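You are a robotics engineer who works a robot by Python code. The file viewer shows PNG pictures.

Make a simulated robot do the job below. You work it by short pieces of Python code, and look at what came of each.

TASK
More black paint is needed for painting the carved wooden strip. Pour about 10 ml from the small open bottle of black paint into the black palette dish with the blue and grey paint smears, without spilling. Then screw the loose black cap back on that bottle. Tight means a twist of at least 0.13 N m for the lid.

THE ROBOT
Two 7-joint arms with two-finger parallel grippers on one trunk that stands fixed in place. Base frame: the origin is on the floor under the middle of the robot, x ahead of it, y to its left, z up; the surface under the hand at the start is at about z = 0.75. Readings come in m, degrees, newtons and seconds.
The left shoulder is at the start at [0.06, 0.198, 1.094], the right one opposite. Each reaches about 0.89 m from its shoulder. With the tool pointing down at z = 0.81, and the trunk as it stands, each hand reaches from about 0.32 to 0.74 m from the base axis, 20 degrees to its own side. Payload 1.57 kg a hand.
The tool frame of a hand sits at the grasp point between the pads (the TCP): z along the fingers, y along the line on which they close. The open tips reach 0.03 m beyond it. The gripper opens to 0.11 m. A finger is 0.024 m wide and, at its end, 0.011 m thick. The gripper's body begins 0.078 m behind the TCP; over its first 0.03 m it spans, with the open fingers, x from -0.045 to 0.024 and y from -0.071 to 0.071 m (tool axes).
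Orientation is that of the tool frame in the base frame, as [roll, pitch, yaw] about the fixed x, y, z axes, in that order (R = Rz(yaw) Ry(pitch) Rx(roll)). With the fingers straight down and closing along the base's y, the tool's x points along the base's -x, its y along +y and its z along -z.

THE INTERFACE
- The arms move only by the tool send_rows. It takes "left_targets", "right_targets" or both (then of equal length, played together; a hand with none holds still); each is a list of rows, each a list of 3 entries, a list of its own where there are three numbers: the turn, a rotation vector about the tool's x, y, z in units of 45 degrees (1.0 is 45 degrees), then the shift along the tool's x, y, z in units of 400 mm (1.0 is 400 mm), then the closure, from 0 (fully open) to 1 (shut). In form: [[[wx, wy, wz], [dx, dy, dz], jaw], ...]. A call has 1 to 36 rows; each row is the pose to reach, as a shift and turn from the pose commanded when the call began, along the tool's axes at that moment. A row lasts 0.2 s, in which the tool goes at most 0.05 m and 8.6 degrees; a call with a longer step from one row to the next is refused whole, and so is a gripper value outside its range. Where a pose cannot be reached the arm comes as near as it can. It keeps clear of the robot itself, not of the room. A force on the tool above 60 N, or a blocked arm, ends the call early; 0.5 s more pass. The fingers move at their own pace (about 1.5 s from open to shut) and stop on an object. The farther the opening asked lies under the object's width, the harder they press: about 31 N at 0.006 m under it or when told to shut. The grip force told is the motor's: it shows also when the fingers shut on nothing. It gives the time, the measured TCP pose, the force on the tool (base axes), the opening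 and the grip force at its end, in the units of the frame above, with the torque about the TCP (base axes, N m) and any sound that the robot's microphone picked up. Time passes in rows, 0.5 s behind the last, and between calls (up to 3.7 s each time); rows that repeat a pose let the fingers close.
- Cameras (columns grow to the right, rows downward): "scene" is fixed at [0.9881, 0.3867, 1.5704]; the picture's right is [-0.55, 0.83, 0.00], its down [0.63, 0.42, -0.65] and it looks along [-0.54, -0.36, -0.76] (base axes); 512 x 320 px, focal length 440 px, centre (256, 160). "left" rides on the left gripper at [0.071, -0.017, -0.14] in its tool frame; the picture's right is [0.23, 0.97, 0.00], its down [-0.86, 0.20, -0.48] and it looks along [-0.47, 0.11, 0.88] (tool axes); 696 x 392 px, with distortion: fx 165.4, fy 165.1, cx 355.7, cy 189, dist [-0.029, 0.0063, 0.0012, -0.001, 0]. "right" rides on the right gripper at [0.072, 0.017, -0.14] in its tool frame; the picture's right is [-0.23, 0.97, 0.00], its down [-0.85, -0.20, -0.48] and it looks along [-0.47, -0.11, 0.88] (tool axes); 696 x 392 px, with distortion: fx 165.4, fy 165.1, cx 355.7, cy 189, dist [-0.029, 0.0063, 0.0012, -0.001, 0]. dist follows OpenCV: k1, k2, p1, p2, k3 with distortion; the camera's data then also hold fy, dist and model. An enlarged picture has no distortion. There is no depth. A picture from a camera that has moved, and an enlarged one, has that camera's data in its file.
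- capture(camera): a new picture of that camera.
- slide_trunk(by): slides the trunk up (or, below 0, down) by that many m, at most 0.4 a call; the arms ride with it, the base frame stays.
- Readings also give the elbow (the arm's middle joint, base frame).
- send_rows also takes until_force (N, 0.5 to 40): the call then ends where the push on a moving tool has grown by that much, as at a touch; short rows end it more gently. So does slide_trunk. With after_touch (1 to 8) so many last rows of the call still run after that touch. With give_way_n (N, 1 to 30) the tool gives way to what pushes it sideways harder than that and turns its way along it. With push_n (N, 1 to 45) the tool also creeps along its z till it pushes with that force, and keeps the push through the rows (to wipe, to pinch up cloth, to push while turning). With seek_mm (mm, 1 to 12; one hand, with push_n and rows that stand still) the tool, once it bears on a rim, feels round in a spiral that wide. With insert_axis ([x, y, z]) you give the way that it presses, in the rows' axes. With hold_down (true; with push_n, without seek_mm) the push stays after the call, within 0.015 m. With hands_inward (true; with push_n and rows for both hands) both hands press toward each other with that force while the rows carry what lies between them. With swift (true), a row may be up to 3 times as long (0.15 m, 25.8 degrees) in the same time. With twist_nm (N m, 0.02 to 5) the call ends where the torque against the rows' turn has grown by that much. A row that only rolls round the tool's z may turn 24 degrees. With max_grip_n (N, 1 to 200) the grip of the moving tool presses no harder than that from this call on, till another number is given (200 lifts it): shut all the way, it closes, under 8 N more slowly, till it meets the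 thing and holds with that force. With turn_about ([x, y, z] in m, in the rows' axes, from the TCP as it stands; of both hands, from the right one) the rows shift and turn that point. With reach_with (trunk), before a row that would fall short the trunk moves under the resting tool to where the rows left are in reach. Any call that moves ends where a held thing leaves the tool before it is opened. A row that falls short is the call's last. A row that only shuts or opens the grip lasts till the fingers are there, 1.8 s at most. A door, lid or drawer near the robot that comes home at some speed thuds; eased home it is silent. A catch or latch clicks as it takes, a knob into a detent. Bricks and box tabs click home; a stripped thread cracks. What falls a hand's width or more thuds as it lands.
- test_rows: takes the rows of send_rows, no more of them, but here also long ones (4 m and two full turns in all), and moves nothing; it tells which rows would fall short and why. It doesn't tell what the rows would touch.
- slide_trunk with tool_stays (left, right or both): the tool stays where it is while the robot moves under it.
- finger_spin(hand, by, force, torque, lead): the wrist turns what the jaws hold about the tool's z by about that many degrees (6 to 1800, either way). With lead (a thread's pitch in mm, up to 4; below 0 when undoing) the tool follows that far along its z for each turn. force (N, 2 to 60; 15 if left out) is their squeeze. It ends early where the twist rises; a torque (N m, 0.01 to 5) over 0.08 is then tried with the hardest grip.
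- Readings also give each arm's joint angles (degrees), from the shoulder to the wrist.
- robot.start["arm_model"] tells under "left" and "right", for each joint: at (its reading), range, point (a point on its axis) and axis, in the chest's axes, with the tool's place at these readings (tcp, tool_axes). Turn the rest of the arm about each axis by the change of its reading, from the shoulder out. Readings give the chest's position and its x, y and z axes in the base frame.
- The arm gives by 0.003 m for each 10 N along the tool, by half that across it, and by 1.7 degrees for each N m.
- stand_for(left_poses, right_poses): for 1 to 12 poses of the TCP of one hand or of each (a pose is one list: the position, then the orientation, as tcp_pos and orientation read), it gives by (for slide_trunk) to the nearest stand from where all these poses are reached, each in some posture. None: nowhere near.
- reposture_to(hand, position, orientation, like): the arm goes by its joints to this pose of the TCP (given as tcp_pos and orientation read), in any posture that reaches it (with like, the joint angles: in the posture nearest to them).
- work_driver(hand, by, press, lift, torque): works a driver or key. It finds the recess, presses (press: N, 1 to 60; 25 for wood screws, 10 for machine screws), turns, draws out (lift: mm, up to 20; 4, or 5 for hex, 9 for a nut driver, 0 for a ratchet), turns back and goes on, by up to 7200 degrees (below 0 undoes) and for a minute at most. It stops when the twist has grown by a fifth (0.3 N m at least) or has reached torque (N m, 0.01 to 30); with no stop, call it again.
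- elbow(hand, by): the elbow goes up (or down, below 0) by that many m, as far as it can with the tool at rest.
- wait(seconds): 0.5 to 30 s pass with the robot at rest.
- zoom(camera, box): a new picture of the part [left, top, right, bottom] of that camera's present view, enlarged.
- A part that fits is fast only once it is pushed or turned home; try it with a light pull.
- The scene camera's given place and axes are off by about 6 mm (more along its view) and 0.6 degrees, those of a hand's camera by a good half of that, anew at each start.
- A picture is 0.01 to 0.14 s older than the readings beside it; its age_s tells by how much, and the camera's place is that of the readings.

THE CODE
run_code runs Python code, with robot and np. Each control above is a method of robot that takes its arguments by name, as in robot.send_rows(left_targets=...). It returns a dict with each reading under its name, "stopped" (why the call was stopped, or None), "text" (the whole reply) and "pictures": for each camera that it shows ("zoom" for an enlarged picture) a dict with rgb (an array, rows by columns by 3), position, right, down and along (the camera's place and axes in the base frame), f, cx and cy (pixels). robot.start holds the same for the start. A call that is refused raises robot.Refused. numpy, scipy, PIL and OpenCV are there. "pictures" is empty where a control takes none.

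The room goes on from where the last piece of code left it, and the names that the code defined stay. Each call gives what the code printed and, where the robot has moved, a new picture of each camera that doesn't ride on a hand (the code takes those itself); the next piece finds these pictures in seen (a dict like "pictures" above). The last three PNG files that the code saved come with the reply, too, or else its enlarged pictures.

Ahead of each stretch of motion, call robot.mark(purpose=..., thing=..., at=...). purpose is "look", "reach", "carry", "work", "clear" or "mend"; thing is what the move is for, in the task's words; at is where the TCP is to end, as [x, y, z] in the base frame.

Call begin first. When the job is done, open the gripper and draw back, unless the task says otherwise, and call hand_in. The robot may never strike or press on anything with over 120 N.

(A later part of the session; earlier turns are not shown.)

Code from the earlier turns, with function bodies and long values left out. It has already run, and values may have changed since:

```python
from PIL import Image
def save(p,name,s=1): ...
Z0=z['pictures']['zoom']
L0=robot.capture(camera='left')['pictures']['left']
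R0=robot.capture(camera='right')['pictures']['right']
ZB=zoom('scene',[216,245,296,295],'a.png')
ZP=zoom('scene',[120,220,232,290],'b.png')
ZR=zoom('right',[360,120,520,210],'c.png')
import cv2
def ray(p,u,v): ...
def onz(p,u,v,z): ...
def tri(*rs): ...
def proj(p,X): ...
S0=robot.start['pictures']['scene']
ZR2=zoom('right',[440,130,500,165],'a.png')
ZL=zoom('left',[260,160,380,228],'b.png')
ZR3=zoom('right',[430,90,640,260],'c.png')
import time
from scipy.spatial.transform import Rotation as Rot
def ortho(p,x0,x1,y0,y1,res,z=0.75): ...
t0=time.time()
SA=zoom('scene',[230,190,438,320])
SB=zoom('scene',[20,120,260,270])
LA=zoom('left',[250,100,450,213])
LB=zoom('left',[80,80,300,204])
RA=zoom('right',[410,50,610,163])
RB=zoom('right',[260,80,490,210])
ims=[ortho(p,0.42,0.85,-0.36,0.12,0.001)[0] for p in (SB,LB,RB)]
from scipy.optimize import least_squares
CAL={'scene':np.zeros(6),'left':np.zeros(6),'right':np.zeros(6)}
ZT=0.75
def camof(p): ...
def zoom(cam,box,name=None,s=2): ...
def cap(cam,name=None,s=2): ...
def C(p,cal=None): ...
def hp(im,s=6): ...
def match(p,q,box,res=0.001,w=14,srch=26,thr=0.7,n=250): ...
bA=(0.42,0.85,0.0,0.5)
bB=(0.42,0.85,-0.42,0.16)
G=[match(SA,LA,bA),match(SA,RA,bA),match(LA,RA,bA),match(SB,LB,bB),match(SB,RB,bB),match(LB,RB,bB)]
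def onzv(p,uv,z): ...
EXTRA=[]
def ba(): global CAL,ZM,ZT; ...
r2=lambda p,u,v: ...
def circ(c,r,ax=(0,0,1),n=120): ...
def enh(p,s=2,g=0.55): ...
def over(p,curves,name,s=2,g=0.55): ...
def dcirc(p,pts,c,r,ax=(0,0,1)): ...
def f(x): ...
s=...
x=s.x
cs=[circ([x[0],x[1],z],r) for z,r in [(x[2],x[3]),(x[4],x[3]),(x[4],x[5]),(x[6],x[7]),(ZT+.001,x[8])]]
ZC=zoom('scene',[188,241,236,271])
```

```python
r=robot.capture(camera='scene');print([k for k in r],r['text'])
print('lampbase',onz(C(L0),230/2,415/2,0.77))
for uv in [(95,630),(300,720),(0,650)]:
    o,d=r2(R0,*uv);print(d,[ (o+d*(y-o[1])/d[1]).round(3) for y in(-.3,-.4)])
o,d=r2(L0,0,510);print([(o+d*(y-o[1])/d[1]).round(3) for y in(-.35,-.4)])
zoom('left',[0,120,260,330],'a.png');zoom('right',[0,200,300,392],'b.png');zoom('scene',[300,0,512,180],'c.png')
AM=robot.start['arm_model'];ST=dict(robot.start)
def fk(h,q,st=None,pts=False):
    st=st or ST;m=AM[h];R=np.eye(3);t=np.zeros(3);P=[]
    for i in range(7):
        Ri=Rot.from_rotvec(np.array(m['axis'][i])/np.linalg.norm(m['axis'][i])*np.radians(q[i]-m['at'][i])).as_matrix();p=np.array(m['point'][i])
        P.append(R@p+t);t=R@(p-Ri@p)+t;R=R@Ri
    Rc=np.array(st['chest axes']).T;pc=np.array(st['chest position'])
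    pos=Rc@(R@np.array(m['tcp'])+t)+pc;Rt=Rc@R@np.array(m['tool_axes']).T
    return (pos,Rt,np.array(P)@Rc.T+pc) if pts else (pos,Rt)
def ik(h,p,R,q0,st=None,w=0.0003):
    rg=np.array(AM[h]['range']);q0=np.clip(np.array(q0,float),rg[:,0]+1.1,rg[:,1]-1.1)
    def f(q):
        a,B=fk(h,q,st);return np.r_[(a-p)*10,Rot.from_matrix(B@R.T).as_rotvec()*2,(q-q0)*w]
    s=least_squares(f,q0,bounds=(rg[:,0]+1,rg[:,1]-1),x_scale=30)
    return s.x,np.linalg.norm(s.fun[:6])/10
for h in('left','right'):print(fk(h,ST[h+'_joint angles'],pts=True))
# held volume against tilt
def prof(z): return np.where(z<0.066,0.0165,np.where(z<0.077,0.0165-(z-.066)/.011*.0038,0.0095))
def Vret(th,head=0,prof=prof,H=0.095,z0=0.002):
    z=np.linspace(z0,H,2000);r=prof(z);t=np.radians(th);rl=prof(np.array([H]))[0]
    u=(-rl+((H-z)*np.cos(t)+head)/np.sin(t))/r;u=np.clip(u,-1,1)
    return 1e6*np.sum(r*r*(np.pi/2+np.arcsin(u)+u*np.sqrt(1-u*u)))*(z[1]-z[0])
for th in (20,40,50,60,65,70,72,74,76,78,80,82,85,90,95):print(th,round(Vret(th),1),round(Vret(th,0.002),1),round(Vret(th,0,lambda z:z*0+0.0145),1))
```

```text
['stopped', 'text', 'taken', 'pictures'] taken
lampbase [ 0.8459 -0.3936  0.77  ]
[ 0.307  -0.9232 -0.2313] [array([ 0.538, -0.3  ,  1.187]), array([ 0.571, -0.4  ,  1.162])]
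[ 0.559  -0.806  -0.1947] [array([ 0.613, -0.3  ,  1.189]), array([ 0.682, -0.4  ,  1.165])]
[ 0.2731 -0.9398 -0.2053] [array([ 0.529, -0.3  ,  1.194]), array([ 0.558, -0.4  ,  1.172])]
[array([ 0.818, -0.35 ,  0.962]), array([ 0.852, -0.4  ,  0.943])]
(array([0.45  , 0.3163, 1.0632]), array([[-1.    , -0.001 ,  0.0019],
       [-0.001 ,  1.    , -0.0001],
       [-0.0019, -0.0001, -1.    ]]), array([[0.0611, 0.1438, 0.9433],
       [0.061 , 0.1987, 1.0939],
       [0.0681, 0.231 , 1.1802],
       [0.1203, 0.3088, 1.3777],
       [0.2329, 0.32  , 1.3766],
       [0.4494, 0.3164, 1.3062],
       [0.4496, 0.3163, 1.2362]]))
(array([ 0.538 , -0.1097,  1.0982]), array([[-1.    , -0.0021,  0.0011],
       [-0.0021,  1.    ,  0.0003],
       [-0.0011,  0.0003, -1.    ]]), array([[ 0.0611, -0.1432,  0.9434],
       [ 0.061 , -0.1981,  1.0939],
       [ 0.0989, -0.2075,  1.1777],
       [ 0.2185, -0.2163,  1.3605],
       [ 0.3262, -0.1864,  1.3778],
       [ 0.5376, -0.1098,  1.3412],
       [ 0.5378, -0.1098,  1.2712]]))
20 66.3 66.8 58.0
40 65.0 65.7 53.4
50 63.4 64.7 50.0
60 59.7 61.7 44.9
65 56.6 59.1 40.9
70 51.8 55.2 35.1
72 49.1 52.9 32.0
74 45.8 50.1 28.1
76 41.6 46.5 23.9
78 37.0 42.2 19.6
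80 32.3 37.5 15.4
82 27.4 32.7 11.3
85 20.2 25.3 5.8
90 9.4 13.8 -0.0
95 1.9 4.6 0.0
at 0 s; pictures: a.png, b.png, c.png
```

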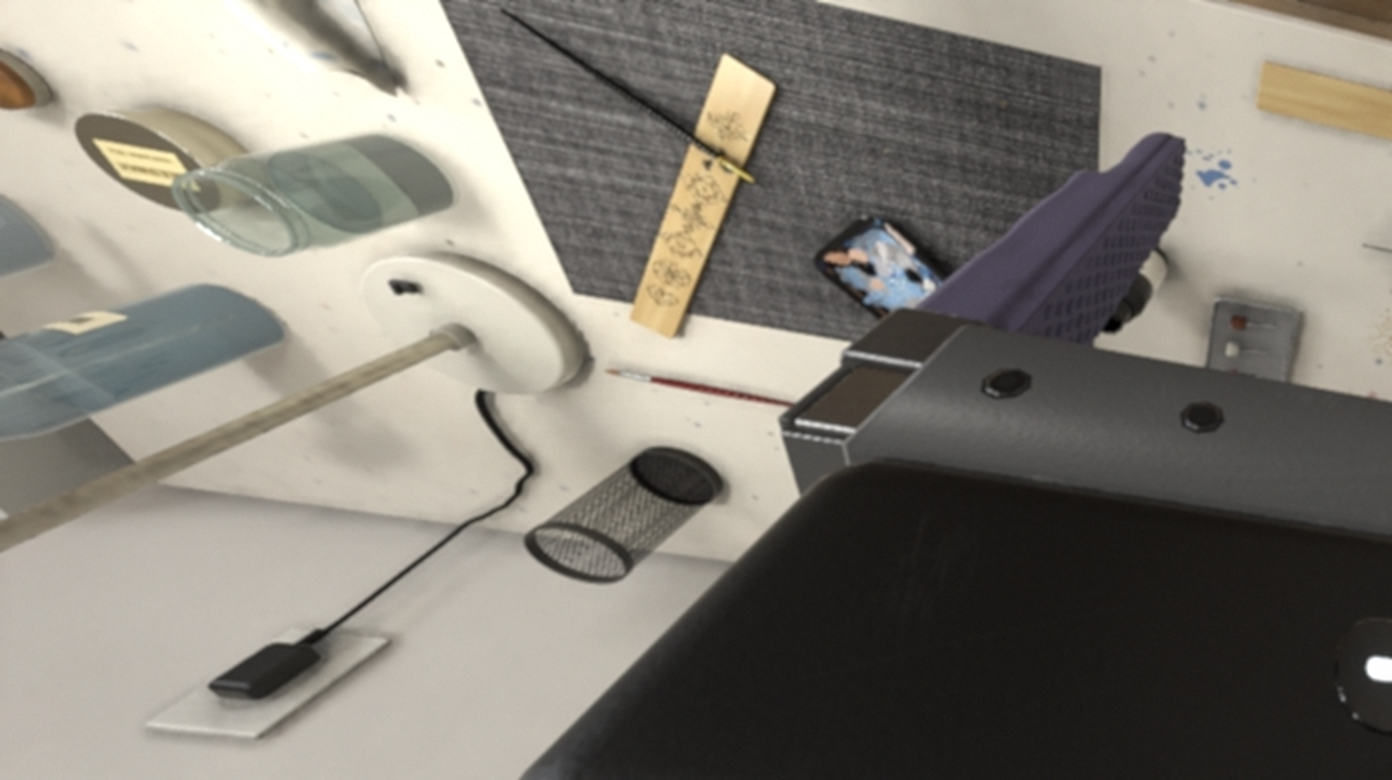

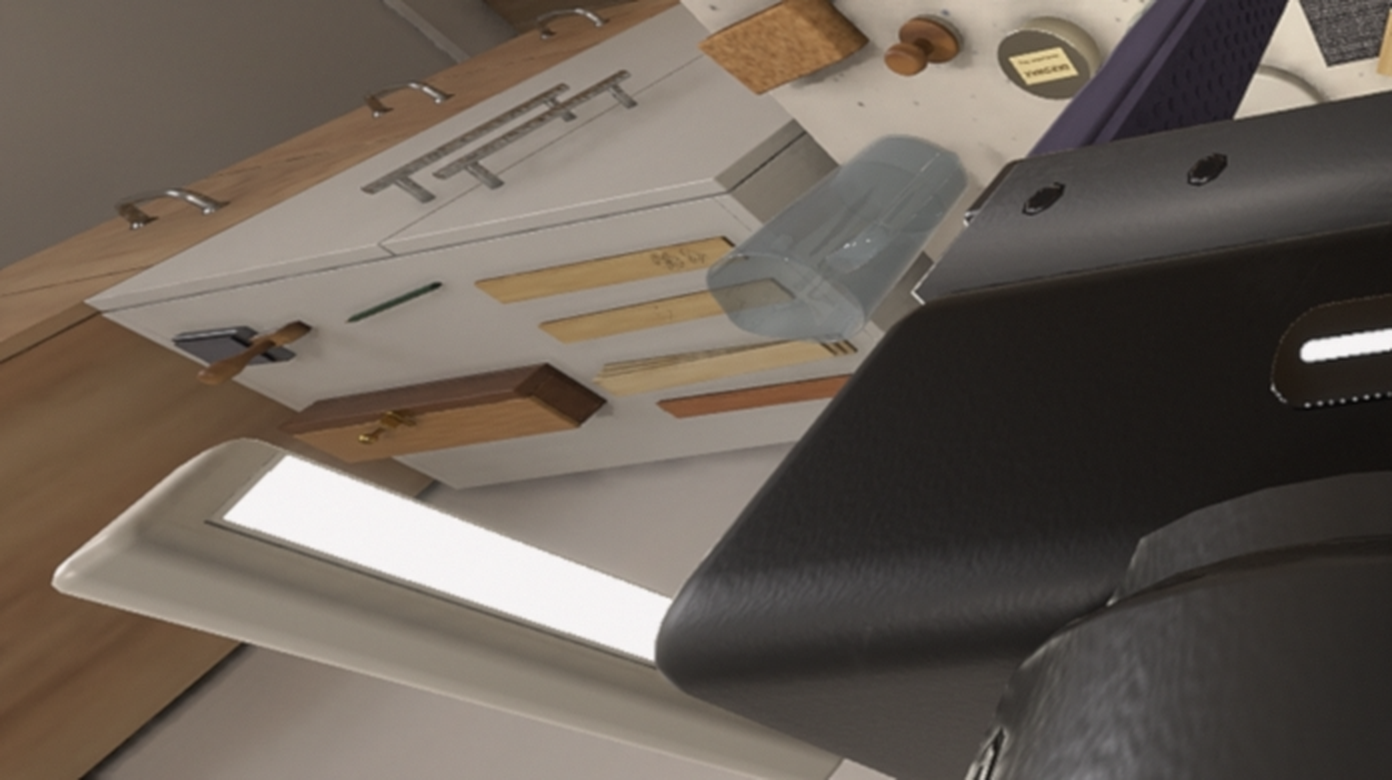

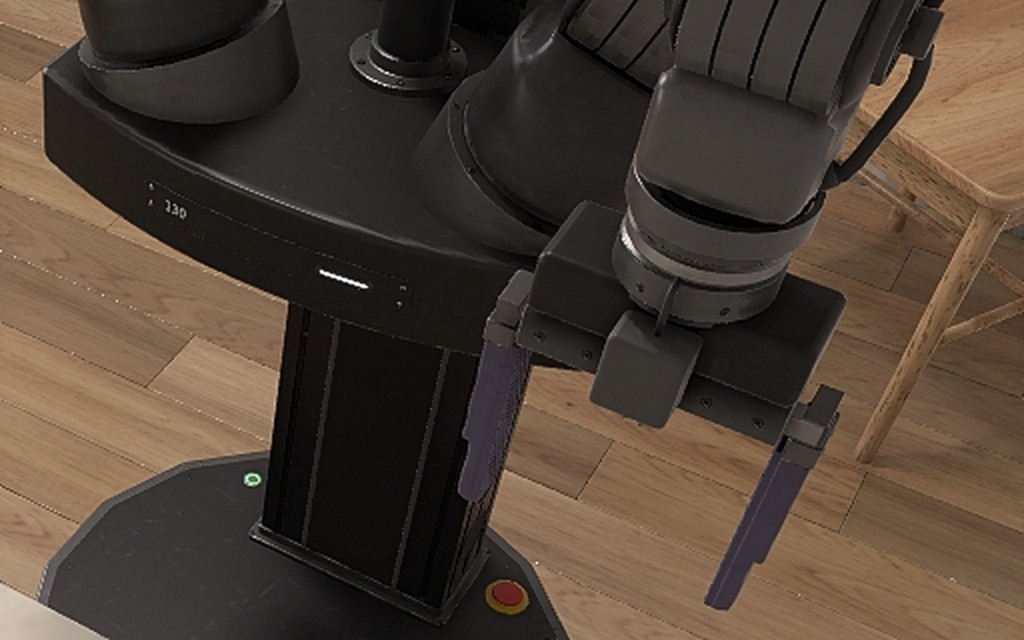

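```python
def Rz(a):return Rot.from_euler('z',a,degrees=True).as_matrix()
def Ry(a):return Rot.from_euler('y',a,degrees=True).as_matrix()
def E(R):return Rot.from_matrix(R).as_euler('xyz',degrees=True)
RD=np.diag([-1.,1,-1])
def meas(h,st=None):
    st=st or ST;return np.array(st[h+'_tcp_pos']),Rot.from_euler('xyz',st[h+'_orientation'],degrees=True).as_matrix()
CMD={h:(meas(h)[0],RD.copy(),0.0) for h in('left','right')}
def torows(h,P,about=None):
    p0,R0_,_=CMD[h];out=[]
    for p,R,j in P:
        out.append([(Rot.from_matrix(R0_.T@R).as_rotvec(degrees=True)/45).tolist(),(R0_.T@(p-p0)/0.4).tolist(),float(np.clip(j,0,1))])
    return out
LOG=[]
def show(r,hs=('left','right')):
    print('t',r.get('t'),'stopped',r['stopped'],{k:r[k] for k in r if not k.startswith(('left_','right_','chest a','trunk')) and k not in('t','stopped','text','pictures')})
    for h in hs:print(h,{k[len(h)+1:]:r[k] for k in r if k.startswith(h+'_')})
def go(left=None,right=None,test=False,quiet=False,**kw):
    a={h+'_targets':torows(h,P) for h,P in(('left',left),('right',right)) if P}
    if test:
        r=robot.test_rows(**a);print(r['text']);return r
    r=robot.send_rows(**a,**kw);ST.update(r);LOG.append(r)
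    for h,P in(('left',left),('right',right)):
        if P:CMD[h]=P[-1] if not r['stopped'] else (*meas(h),P[-1][2])
    if not quiet:show(r,[h for h,P in(('left',left),('right',right)) if P])
    return r
def ease(n,a=0.25):
    t=np.linspace(0,1,1001);v=np.minimum(1,np.minimum(t,1-t)/a);v=np.sin(v*np.pi/2)**1.5;s=np.cumsum(v);s/=s[-1]
    return np.interp(np.arange(1,n+1)/n,t,s)
def bez(pts,s):
    pts=[np.array(p,float) for p in pts]
    while len(pts)>1:pts=[a*(1-s)+b*s for a,b in zip(pts,pts[1:])]
    return pts[0]
def path(st,p,R,j,n,via=()):
    p0,R0_,j0=st;w=Rot.from_matrix(R@R0_.T).as_rotvec()
    return [(bez([p0,*via,p],s),Rot.from_rotvec(w*s).as_matrix()@R0_,j0+(j-j0)*s) for s in ease(n)]
def steps(h,P):
    Q=[CMD[h]]+P
    return max(np.linalg.norm(a[0]-b[0]) for a,b in zip(Q,Q[1:])),max(np.degrees(Rot.from_matrix(a[1].T@b[1]).magnitude()) for a,b in zip(Q,Q[1:]))
J=lambda g:1-g/0.11
B=np.array([0.6555,0.1787,ZT]);CAPP=np.array([0.6608,0.0801,0.7677]);PAL=np.array([0.729,-0.020,ZT])
RG=Rz(35)@Ry(-60)@RD;print(RG)
PG=B+[0,0,0.042]-0.008*RG[:,2]
HP=np.array([[x,y,z] for x in(-.03,.03) for y in(-.075,.075) for z in(-.078,-.14)]+[[x,y,z] for x in(-.012,.012) for y,z in((-.03,.03),(.03,.03),(-.04,-.02),(.04,-.02))]+[[.1,y,z] for y in(-.015,.05) for z in(-.12,-.17)])
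def pourpose(th,lip,dy=100):
    d=Rz(dy)[:,0];Rt=Rot.from_rotvec(np.cross([0,0,1],d)*np.radians(th)).as_matrix()
    lip0=B+[0,0,0.095]+0.0105*d
    return lip+Rt@(PG-lip0),Rt@RG,lip+Rt@(B+0.0175*d-lip0)
q,e=ik('right',PG,RG,ST['right_joint angles']);print('grasp',q,e,fk('right',q,pts=True)[2][3],(PG+HP@RG.T)[:,2].min()-ZT)
for th,hz in[(0,.125),(30,.11),(50,.09),(60,.078),(70,.064),(80,.055),(90,.05)]:
    p,R,c=pourpose(th,PAL+[0,-.008,hz]);q,e=ik('right',p,R,q);print(th,p,q.round(0),round(e,4),'clear',((p+HP@R.T)[:,2].min()-ZT).round(3),(c[2]-ZT).round(3))
q=ST['left_joint angles']
for p,y in[(CAPP+[0,0,.06],80),(CAPP+[0,0,.017],80),(np.array([.6,.25,.98]),140),(B+[0,0,.115],140)]:
    q,e=ik('left',p,Rz(y)@RD,q);print(q.round(0),e)
Lp=path(CMD['left'],CAPP+[0,0,.06],Rz(80)@RD,J(.05),20,via=[[.56,.17,1.02],[.6608,.08,.93]])
Rp=path(CMD['right'],np.array([.55,-.04,.92]),RG,J(.075),20)
print(steps('left',Lp),steps('right',Rp));go(Lp,Rp,test=True)
```

```text
[[-0.4096 -0.5736  0.7094]
 [-0.2868  0.8192  0.4967]
 [-0.866   0.     -0.5   ]]
grasp [-35.9849  75.3746 -16.017   86.7199  -5.7845 -31.0575   1.2582] 5.672075365361726e-05 [ 0.3152 -0.0515  1.1945] 0.019397459621556257
0 [ 0.7251 -0.0423  0.8272] [-14.  63. -21.  88. -51. -34.  27.] 0.0001 clear 0.049 0.03
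30 [ 0.7291 -0.0647  0.8254] [-36.  70. -43.  90. -31. -25.  11.] 0.0 clear 0.034 0.024
50 [ 0.7308 -0.0746  0.82  ] [-50.  85. -58.  89. -20. -18.   7.] 0.0 clear 0.025 0.024
60 [ 0.7314 -0.0775  0.8163] [-54.  93. -64.  88. -16. -13.   6.] 0.0 clear 0.022 0.024
70 [ 0.7316 -0.079   0.811 ] [-58. 102. -69.  85. -13.  -8.   6.] 0.0 clear 0.018 0.025
80 [ 0.7316 -0.0789  0.8109] [-61. 110. -73.  83. -12.  -1.   7.] 0.0 clear 0.019 0.032
90 [ 0.7313 -0.0773  0.8146] [-63. 116. -77.  80. -13.   6.   7.] 0.0 clear 0.018 0.043
[-15.  70. -12.  51. -10.  64.  95.] 6.310664099295877e-05
[-14.  75. -12.  49. -10.  61.  95.] 1.8602500161635698e-06
[-18.  40. -29.  74.  -2.  68. 136.] 2.5284838439489868e-05
[-15.  61. -25.  59.   2.  63. 141.] 1.4797707975169335e-05
(np.float64(0.03301255511519431), np.float64(5.1400078921575805)) (np.float64(0.012326066200012833), np.float64(4.409583892368386))
every row is in reach
at 0 s; pictures: scene
```

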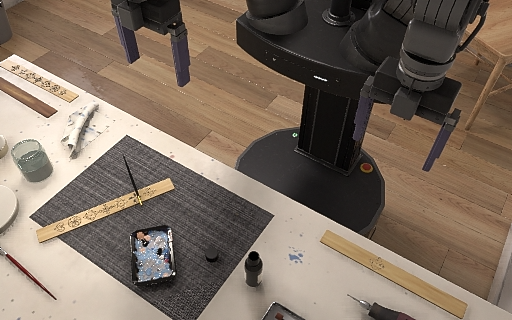

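```python
Lp=path(CMD['left'],CAPP+[0,0,.06],Rz(80)@RD,J(.05),17,via=[[.56,.17,1.02],[.6608,.08,.93]])
Rp=path(CMD['right'],np.array([.54,-.04,.92]),RG,J(.07),17)
robot.mark(purpose='reach',thing='loose black cap',at=(CAPP+[0,0,.017]).tolist())
go(Lp,Rp)
L1=cap('left','a.png');R1=cap('right','b.png')
def zat(cam,X,w,name=None,p=None):
    p=p or cap(cam);u,v=proj(C(p),X)[0];H,W=p['rgb'].shape[:2];h=w*H/W
    u=np.clip(u,w/2,W-w/2);v=np.clip(v,h/2,H-h/2)
    return zoom(cam,[u-w/2,v-h/2,u+w/2,v+h/2],name)
LC=zat('left',CAPP,150,p=L1)
over(LC,[circ(CAPP,.0135),circ(CAPP-[0,0,.016],.0135)],'c.png')
```

```text
t 4.4 stopped None {"left joints allow a turn about the tool's z of": [280.0, -90.0], "right joints allow a turn about the tool's z of": [330.0, -240.0], 'chest position': [0.0027, -0.0, 1.0936]}
left {'tcp_pos': [0.6595, 0.0796, 0.8278], 'orientation': [179.6, 0.2, -100.2], 'wrist_force': [0.5, 0.1, 0.7], 'wrist_torque': [0.01, -0.03, -0.02], 'finger_gap': 0.0519, 'grasp_force': 0.1, 'joint angles': [-13.5, 68.9, -7.8, 52.0, -14.1, 63.9, 97.0], 'elbow': [0.3533, 0.1626, 1.1882]}
right {'tcp_pos': [0.5403, -0.0402, 0.9197], 'orientation': [179.7, 60.0, -145.5], 'wrist_force': [-0.7, 0.3, 0.2], 'wrist_torque': [-0.01, -0.04, -0.03], 'finger_gap': 0.0708, 'grasp_force': 0.1, 'joint angles': [-27.2, 31.8, -24.7, 135.5, -32.3, -41.6, 3.4], 'elbow': [0.236, -0.2121, 1.3477]}
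at 4 s; pictures: scene, a.png, b.png, c.png
```

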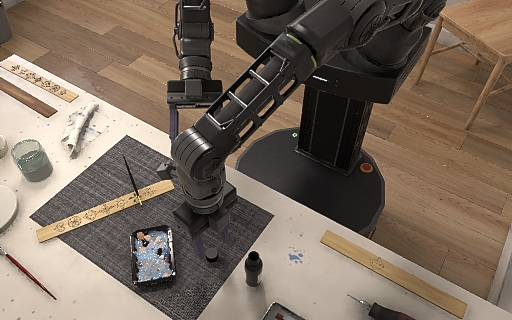

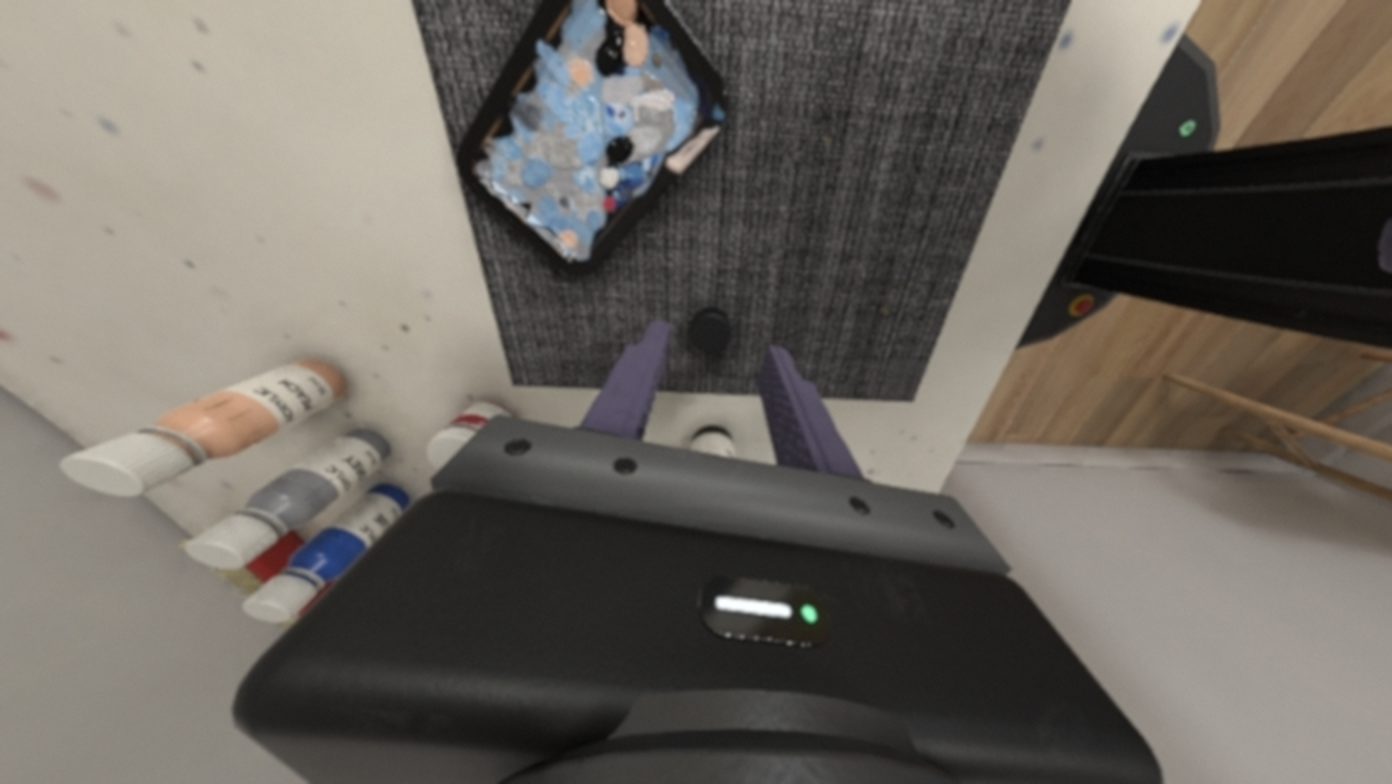

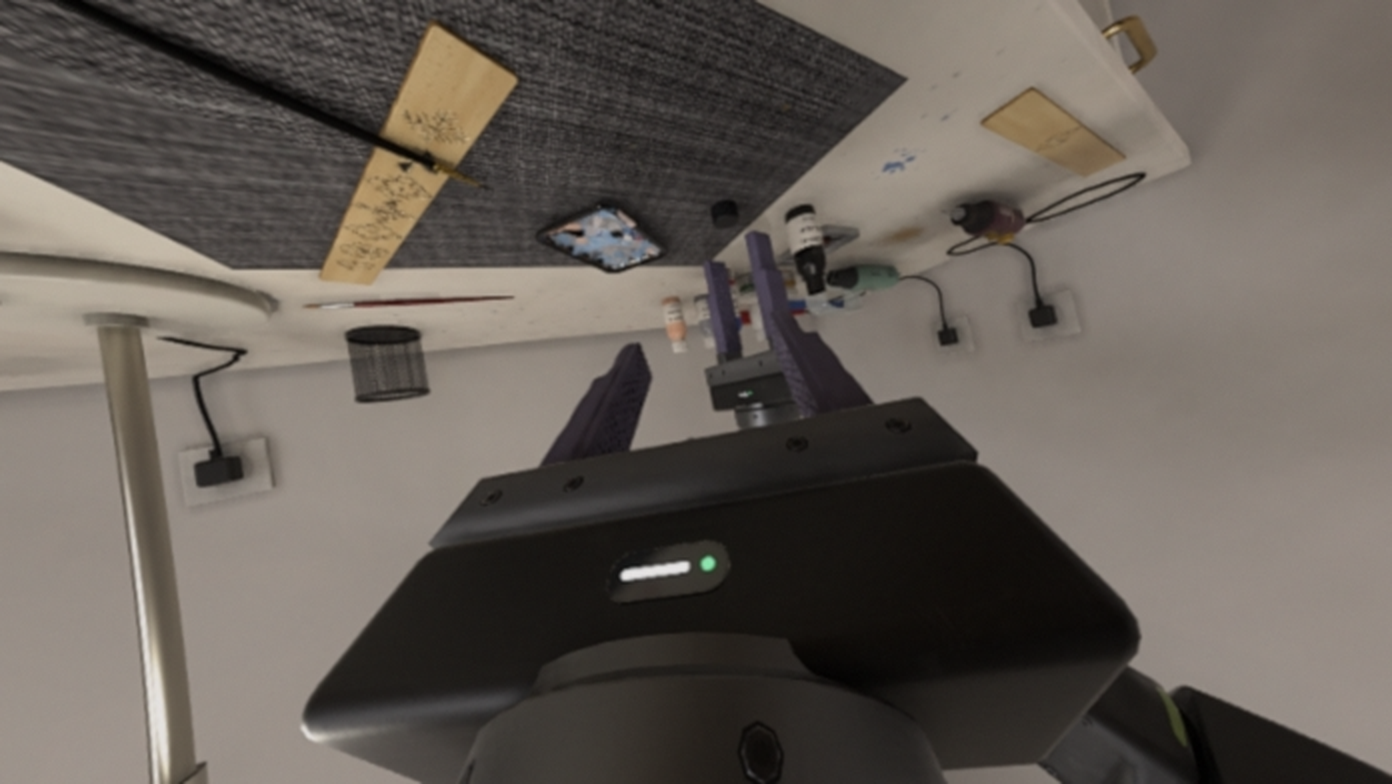

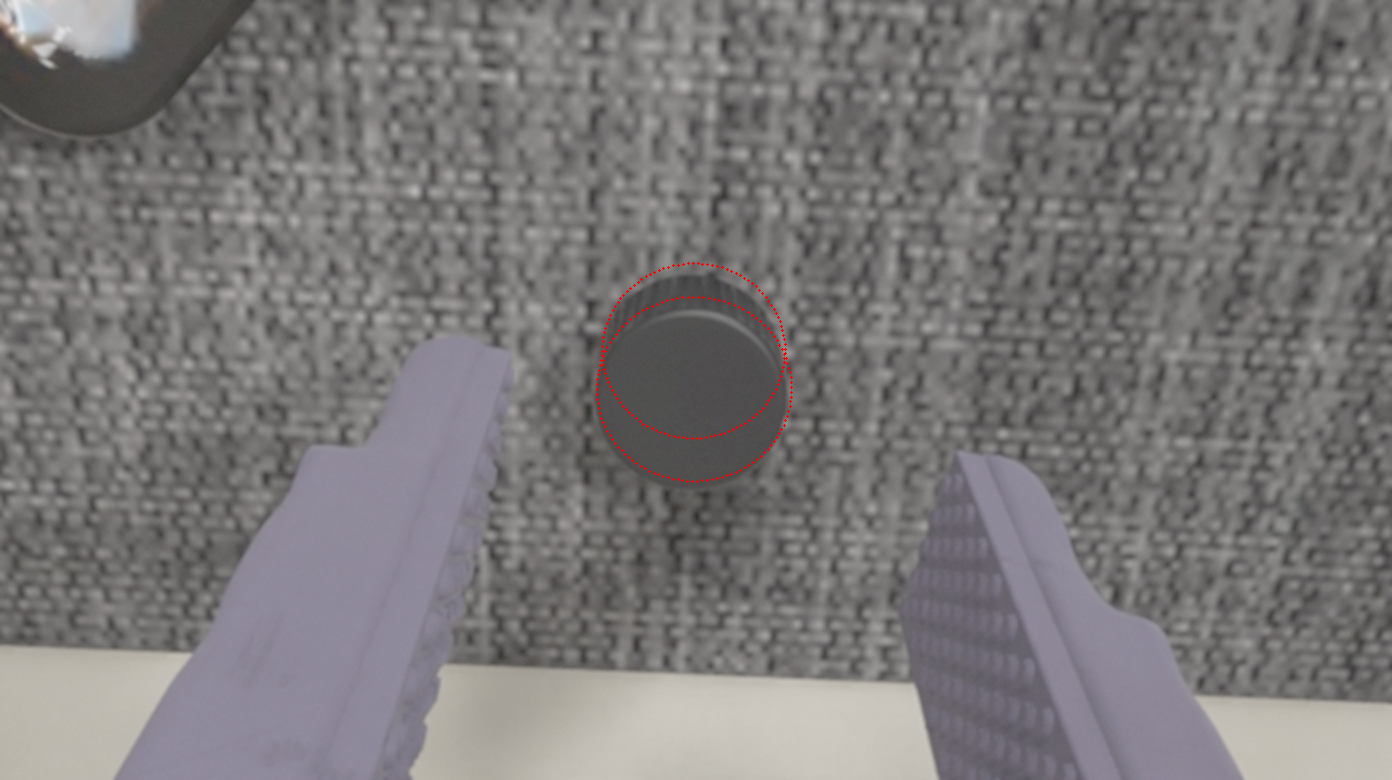

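```python
L1a=zoom('left',[190,0,600,231]);R1a=zoom('right',[200,0,540,191])
LP1=zoom('left',[175,0,425,141],'a.png')
RP1=zoom('right',[255,85,385,158],'b.png');RB1=zoom('right',[335,85,465,158])
bC=(0.44,0.85,-0.13,0.16)
G+=[match(L1a,SB,bC,srch=8),match(L1a,RB,bC,srch=8),match(L1a,LB,bC,srch=8),match(R1a,L1a,bC,srch=8),match(R1a,SB,bC,srch=8),match(R1a,SA,bA,srch=8),match(R1a,RA,bA,srch=8)]
ba()
print('mouth',tri(r2(ZB,485,142),r2(ZR2,868,574)))
print('cap',tri(r2(ZP,838,301),r2(ZR,565,326),r2(LC,692,400)))
over(RB1,[circ(CAPP,.0135),circ(CAPP-[0,0,.016],.0135),circ(B+[0,0,.095],.0105),circ(B+[0,0,.001],.0168)],'c.png')
```

```text
left scene 92 [ 1.3873 -0.3786]
left right 127 [ 0.8655 -0.7778]
left left 100 [ 1.5287 -0.913 ]
right left 108 [-0.7463 -0.672 ]
right scene 93 [ 0.6352 -0.9699]
right scene 34 [ 0.5237 -1.6146]
right right 58 [ 0.3676 -1.6108]
{'scene': array([ 0.0052,  0.0006, -0.0034,  0.0011,  0.0133, -0.0008]), 'left': array([-0.0012, -0.0044,  0.0034,  0.0043, -0.0022, -0.0013]), 'right': array([ 0.0005, -0.0013, -0.0021, -0.0008,  0.0044,  0.0024])} 0.7488964171417848 0.00041927307414372513 rms 0.3201576984074314
sd [0.0012 0.0012 0.0008 0.0012 0.0012 0.0007 0.0003 0.0003 0.0004 0.0008 0.0005 0.0006 0.0003 0.0004 0.0004 0.0006 0.0007 0.0006 0.0002 0.0001]
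mouth (array([0.6541, 0.1789, 0.8442]), [0.0, 0.0])
cap (array([0.6599, 0.0798, 0.7654]), [0.0002, 0.0004, 0.0003])
at 4 s; pictures: a.png, b.png, c.png
```

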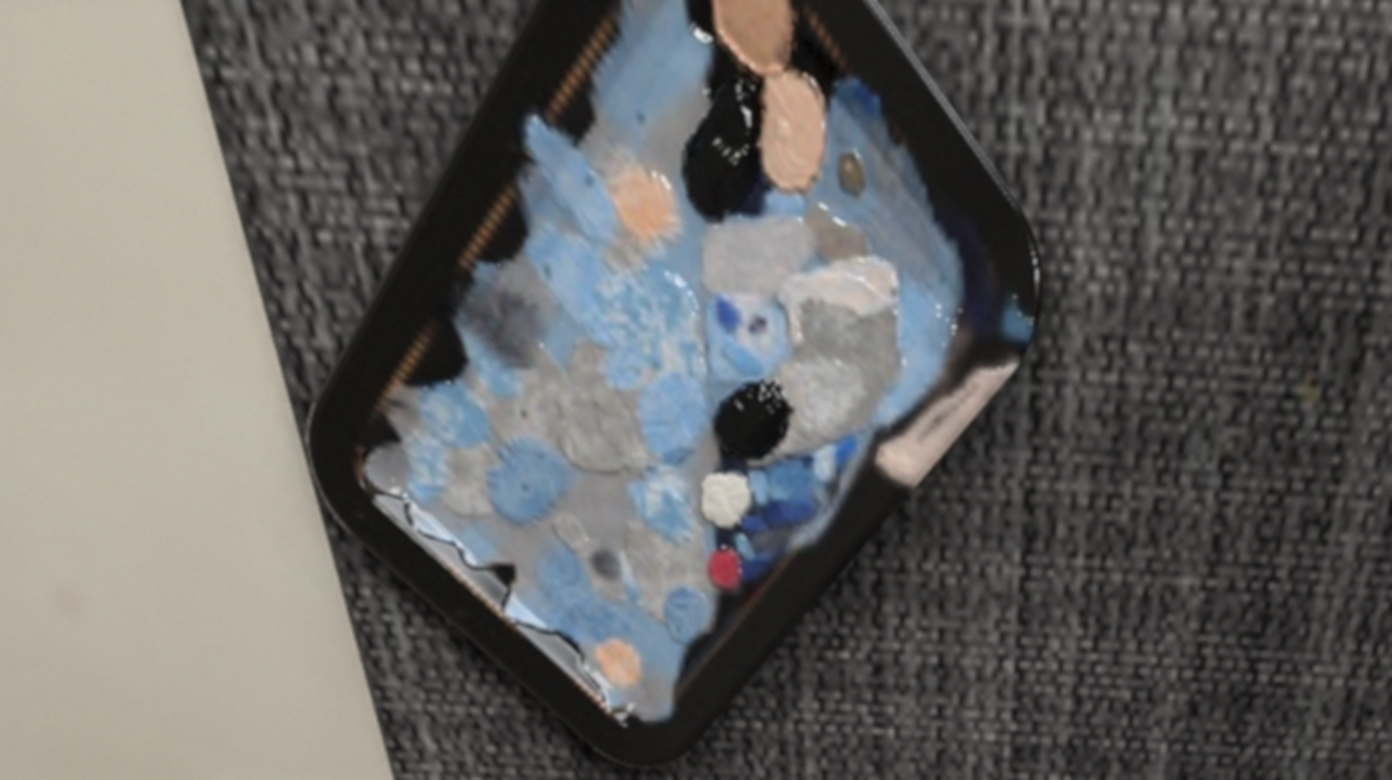

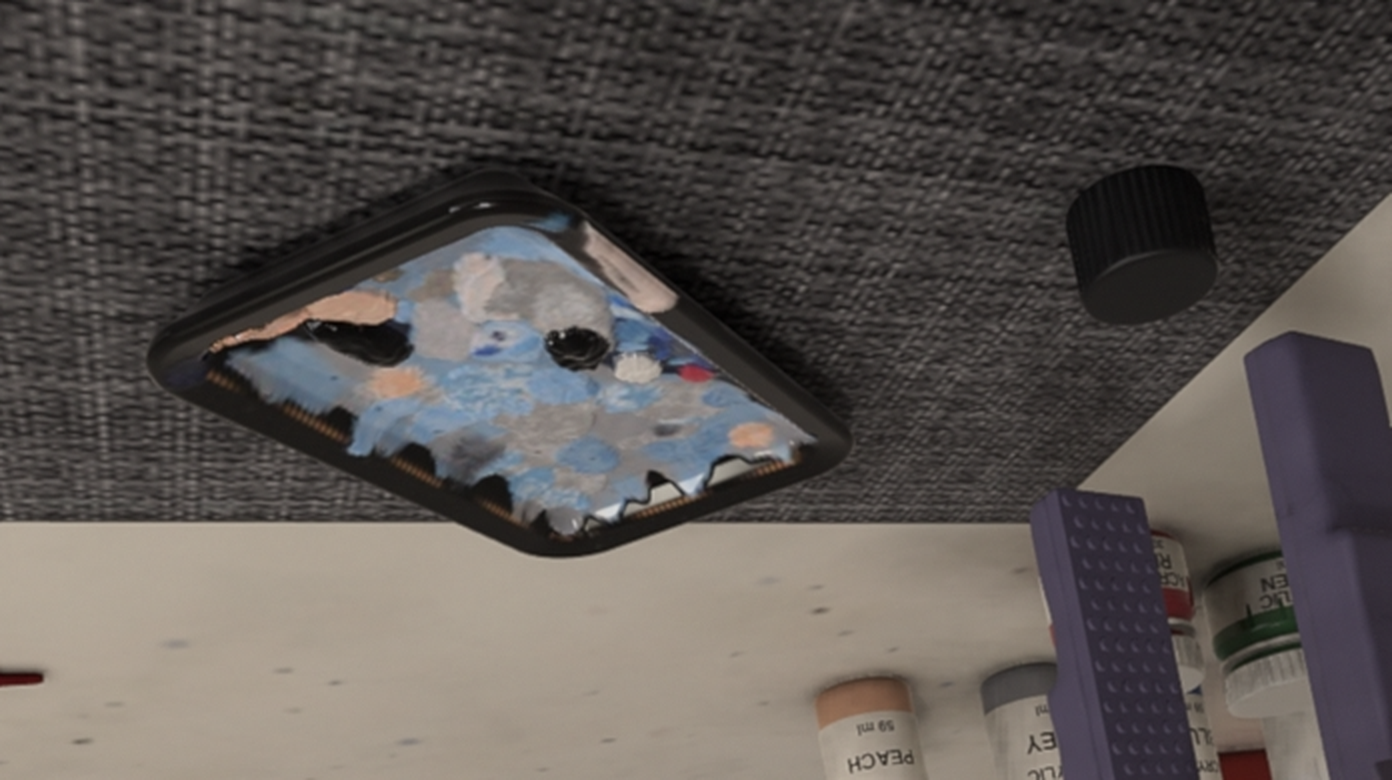

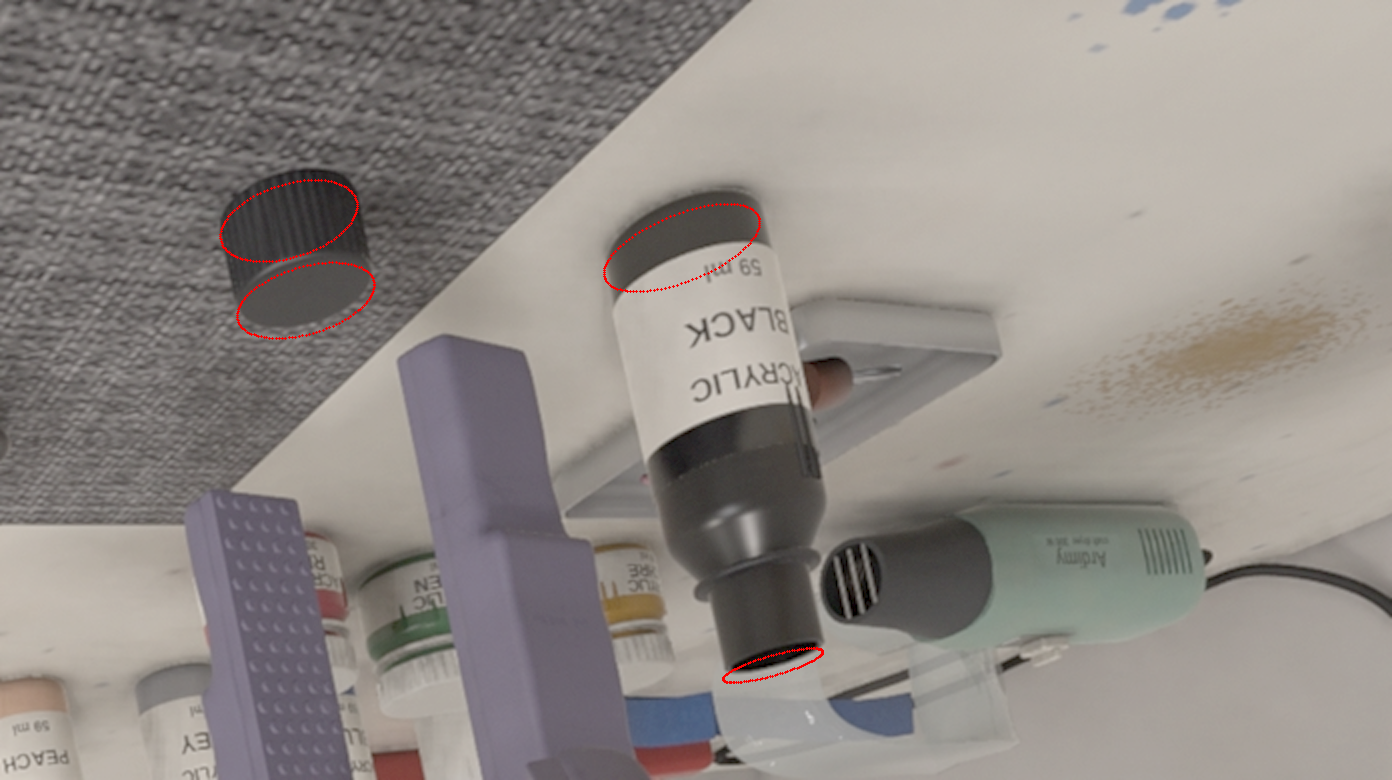

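```python
B=np.array([0.6541,0.1789,ZT]);CAPP=np.array([0.6599,0.0798,0.7654])
RB2=zat('right',B+[0,0,.05],100,p=R1);SB2=zoom('scene',[222,248,286,288])
def samp(p,P):
    uv=proj(C(p),P.reshape(-1,3)).reshape(P.shape[:2]+(2,)).astype('float32')-0.5
    return cv2.remap(np.asarray(p['rgb']).astype('uint8'),uv[...,0],uv[...,1],cv2.INTER_CUBIC)
def sideview(p,B,Rb=np.eye(3),gain=2.5,cyl=False):
    ax=Rb[:,2];v=C(p)['position']-B;v=v-ax*(v@ax);v/=np.linalg.norm(v);s=np.cross(ax,v)
    Z,U=np.meshgrid(np.arange(.1,-.005,-.000125),np.arange(-.025,.025,.000125),indexing='ij')
    if cyl:P=B+Z[...,None]*ax+.0175*(np.cos(U/.0175)[...,None]*v+np.sin(U/.0175)[...,None]*s)
    else:P=B+Z[...,None]*ax+U[...,None]*s
    im=np.clip(samp(p,P)*float(gain),0,255).astype('uint8')
    for z in range(0,101,5):
        y=int((100-z)*8);cv2.line(im,(0,y),(25,y),(255,0,0),1);cv2.putText(im,str(z),(27,y+4),0,.4,(255,0,0))
    return im
Image.fromarray(np.hstack([sideview(RB2,B,gain=2),sideview(RB2,B,cyl=True,gain=4),sideview(SB2,B,cyl=True,gain=3)])).save('a.png')
Image.fromarray(np.clip(enh(SB2,2,1)*3.,0,255).astype('uint8')).save('b.png')
print('rim',tri(r2(LP1,912,487),r2(RP1,678,297),r2(ZP,481,192)),tri(r2(LP1,533,115),r2(RP1,357,456),r2(ZP,122,293)))
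print('floor',tri(r2(LP1,757,323),r2(RP1,496,337),r2(ZP,318,247)),tri(r2(LP1,604,563),r2(RP1,667,430),r2(ZP,350,457)),tri(r2(LP1,618,662),r2(RP1,750,435),r2(ZP,417,499)))
```

```text
rim (array([ 0.6811, -0.0072,  0.7617]), [0.0004, 0.0002, 0.0003]) (array([ 0.745 , -0.0563,  0.7621]), [0.0009, 0.0013, 0.0011])
floor (array([ 0.7105, -0.0324,  0.7548]), [0.0004, 0.0001, 0.0005]) (array([0.7459, 0.0091, 0.7547]), [0.0004, 0.0005, 0.0002]) (array([0.7457, 0.0282, 0.7553]), [0.0004, 0.0002, 0.0003])
at 4 s; pictures: a.png, b.png
```

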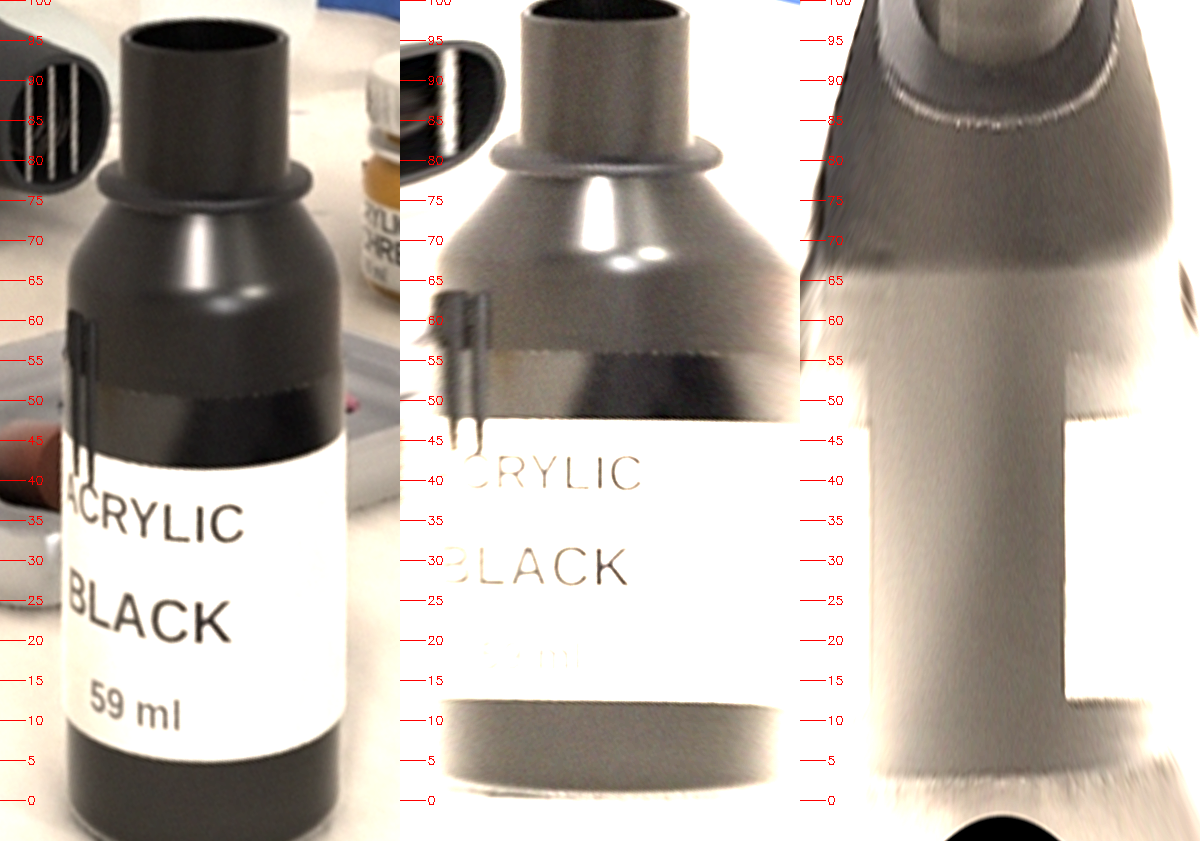

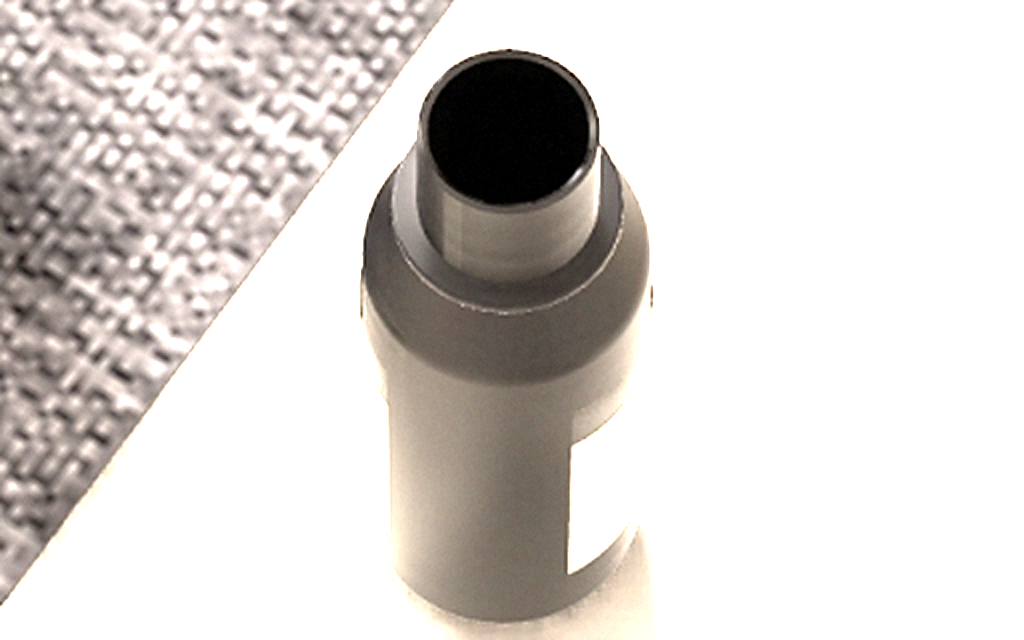

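```python
def sync(h):CMD[h]=(*meas(h),CMD[h][2])
sync('left')
pc=np.array([0.6599,0.0798,0.7835])
Lp=path(CMD['left'],pc,Rz(80)@RD,J(.042),6)
Lp+=[(pc,Rz(80)@RD,J(.018))]
robot.mark(purpose='reach',thing='loose black cap',at=pc.tolist())
go(Lp)
LC2=zat('left',CAPP,120,'a.png');RC2=zat('right',CAPP,116);SC2=zat('scene',CAPP,80)
cs=[circ(CAPP,.0135),circ(CAPP-[0,0,.016],.0135)]
over(LC2,cs,'a.png');over(RC2,cs,'b.png');over(SC2,cs,'c.png')
```

```text
t 7.4 stopped None {"left joints allow a turn about the tool's z of": [280.0, -90.0], 'chest position': [0.0028, -0.0, 1.0936]}
left {'tcp_pos': [0.659, 0.0769, 0.7848], 'orientation': [-179.8, -0.3, -99.8], 'wrist_force': [0.3, -0.5, -0.1], 'wrist_torque': [0.01, 0.01, -0.01], 'finger_gap': 0.0259, 'grasp_force': 30.6, 'joint angles': [-12.1, 73.3, -8.0, 50.8, -13.7, 59.8, 97.0], 'elbow': [0.3615, 0.161, 1.164]}
at 7 s; pictures: scene, a.png, b.png, c.png
```

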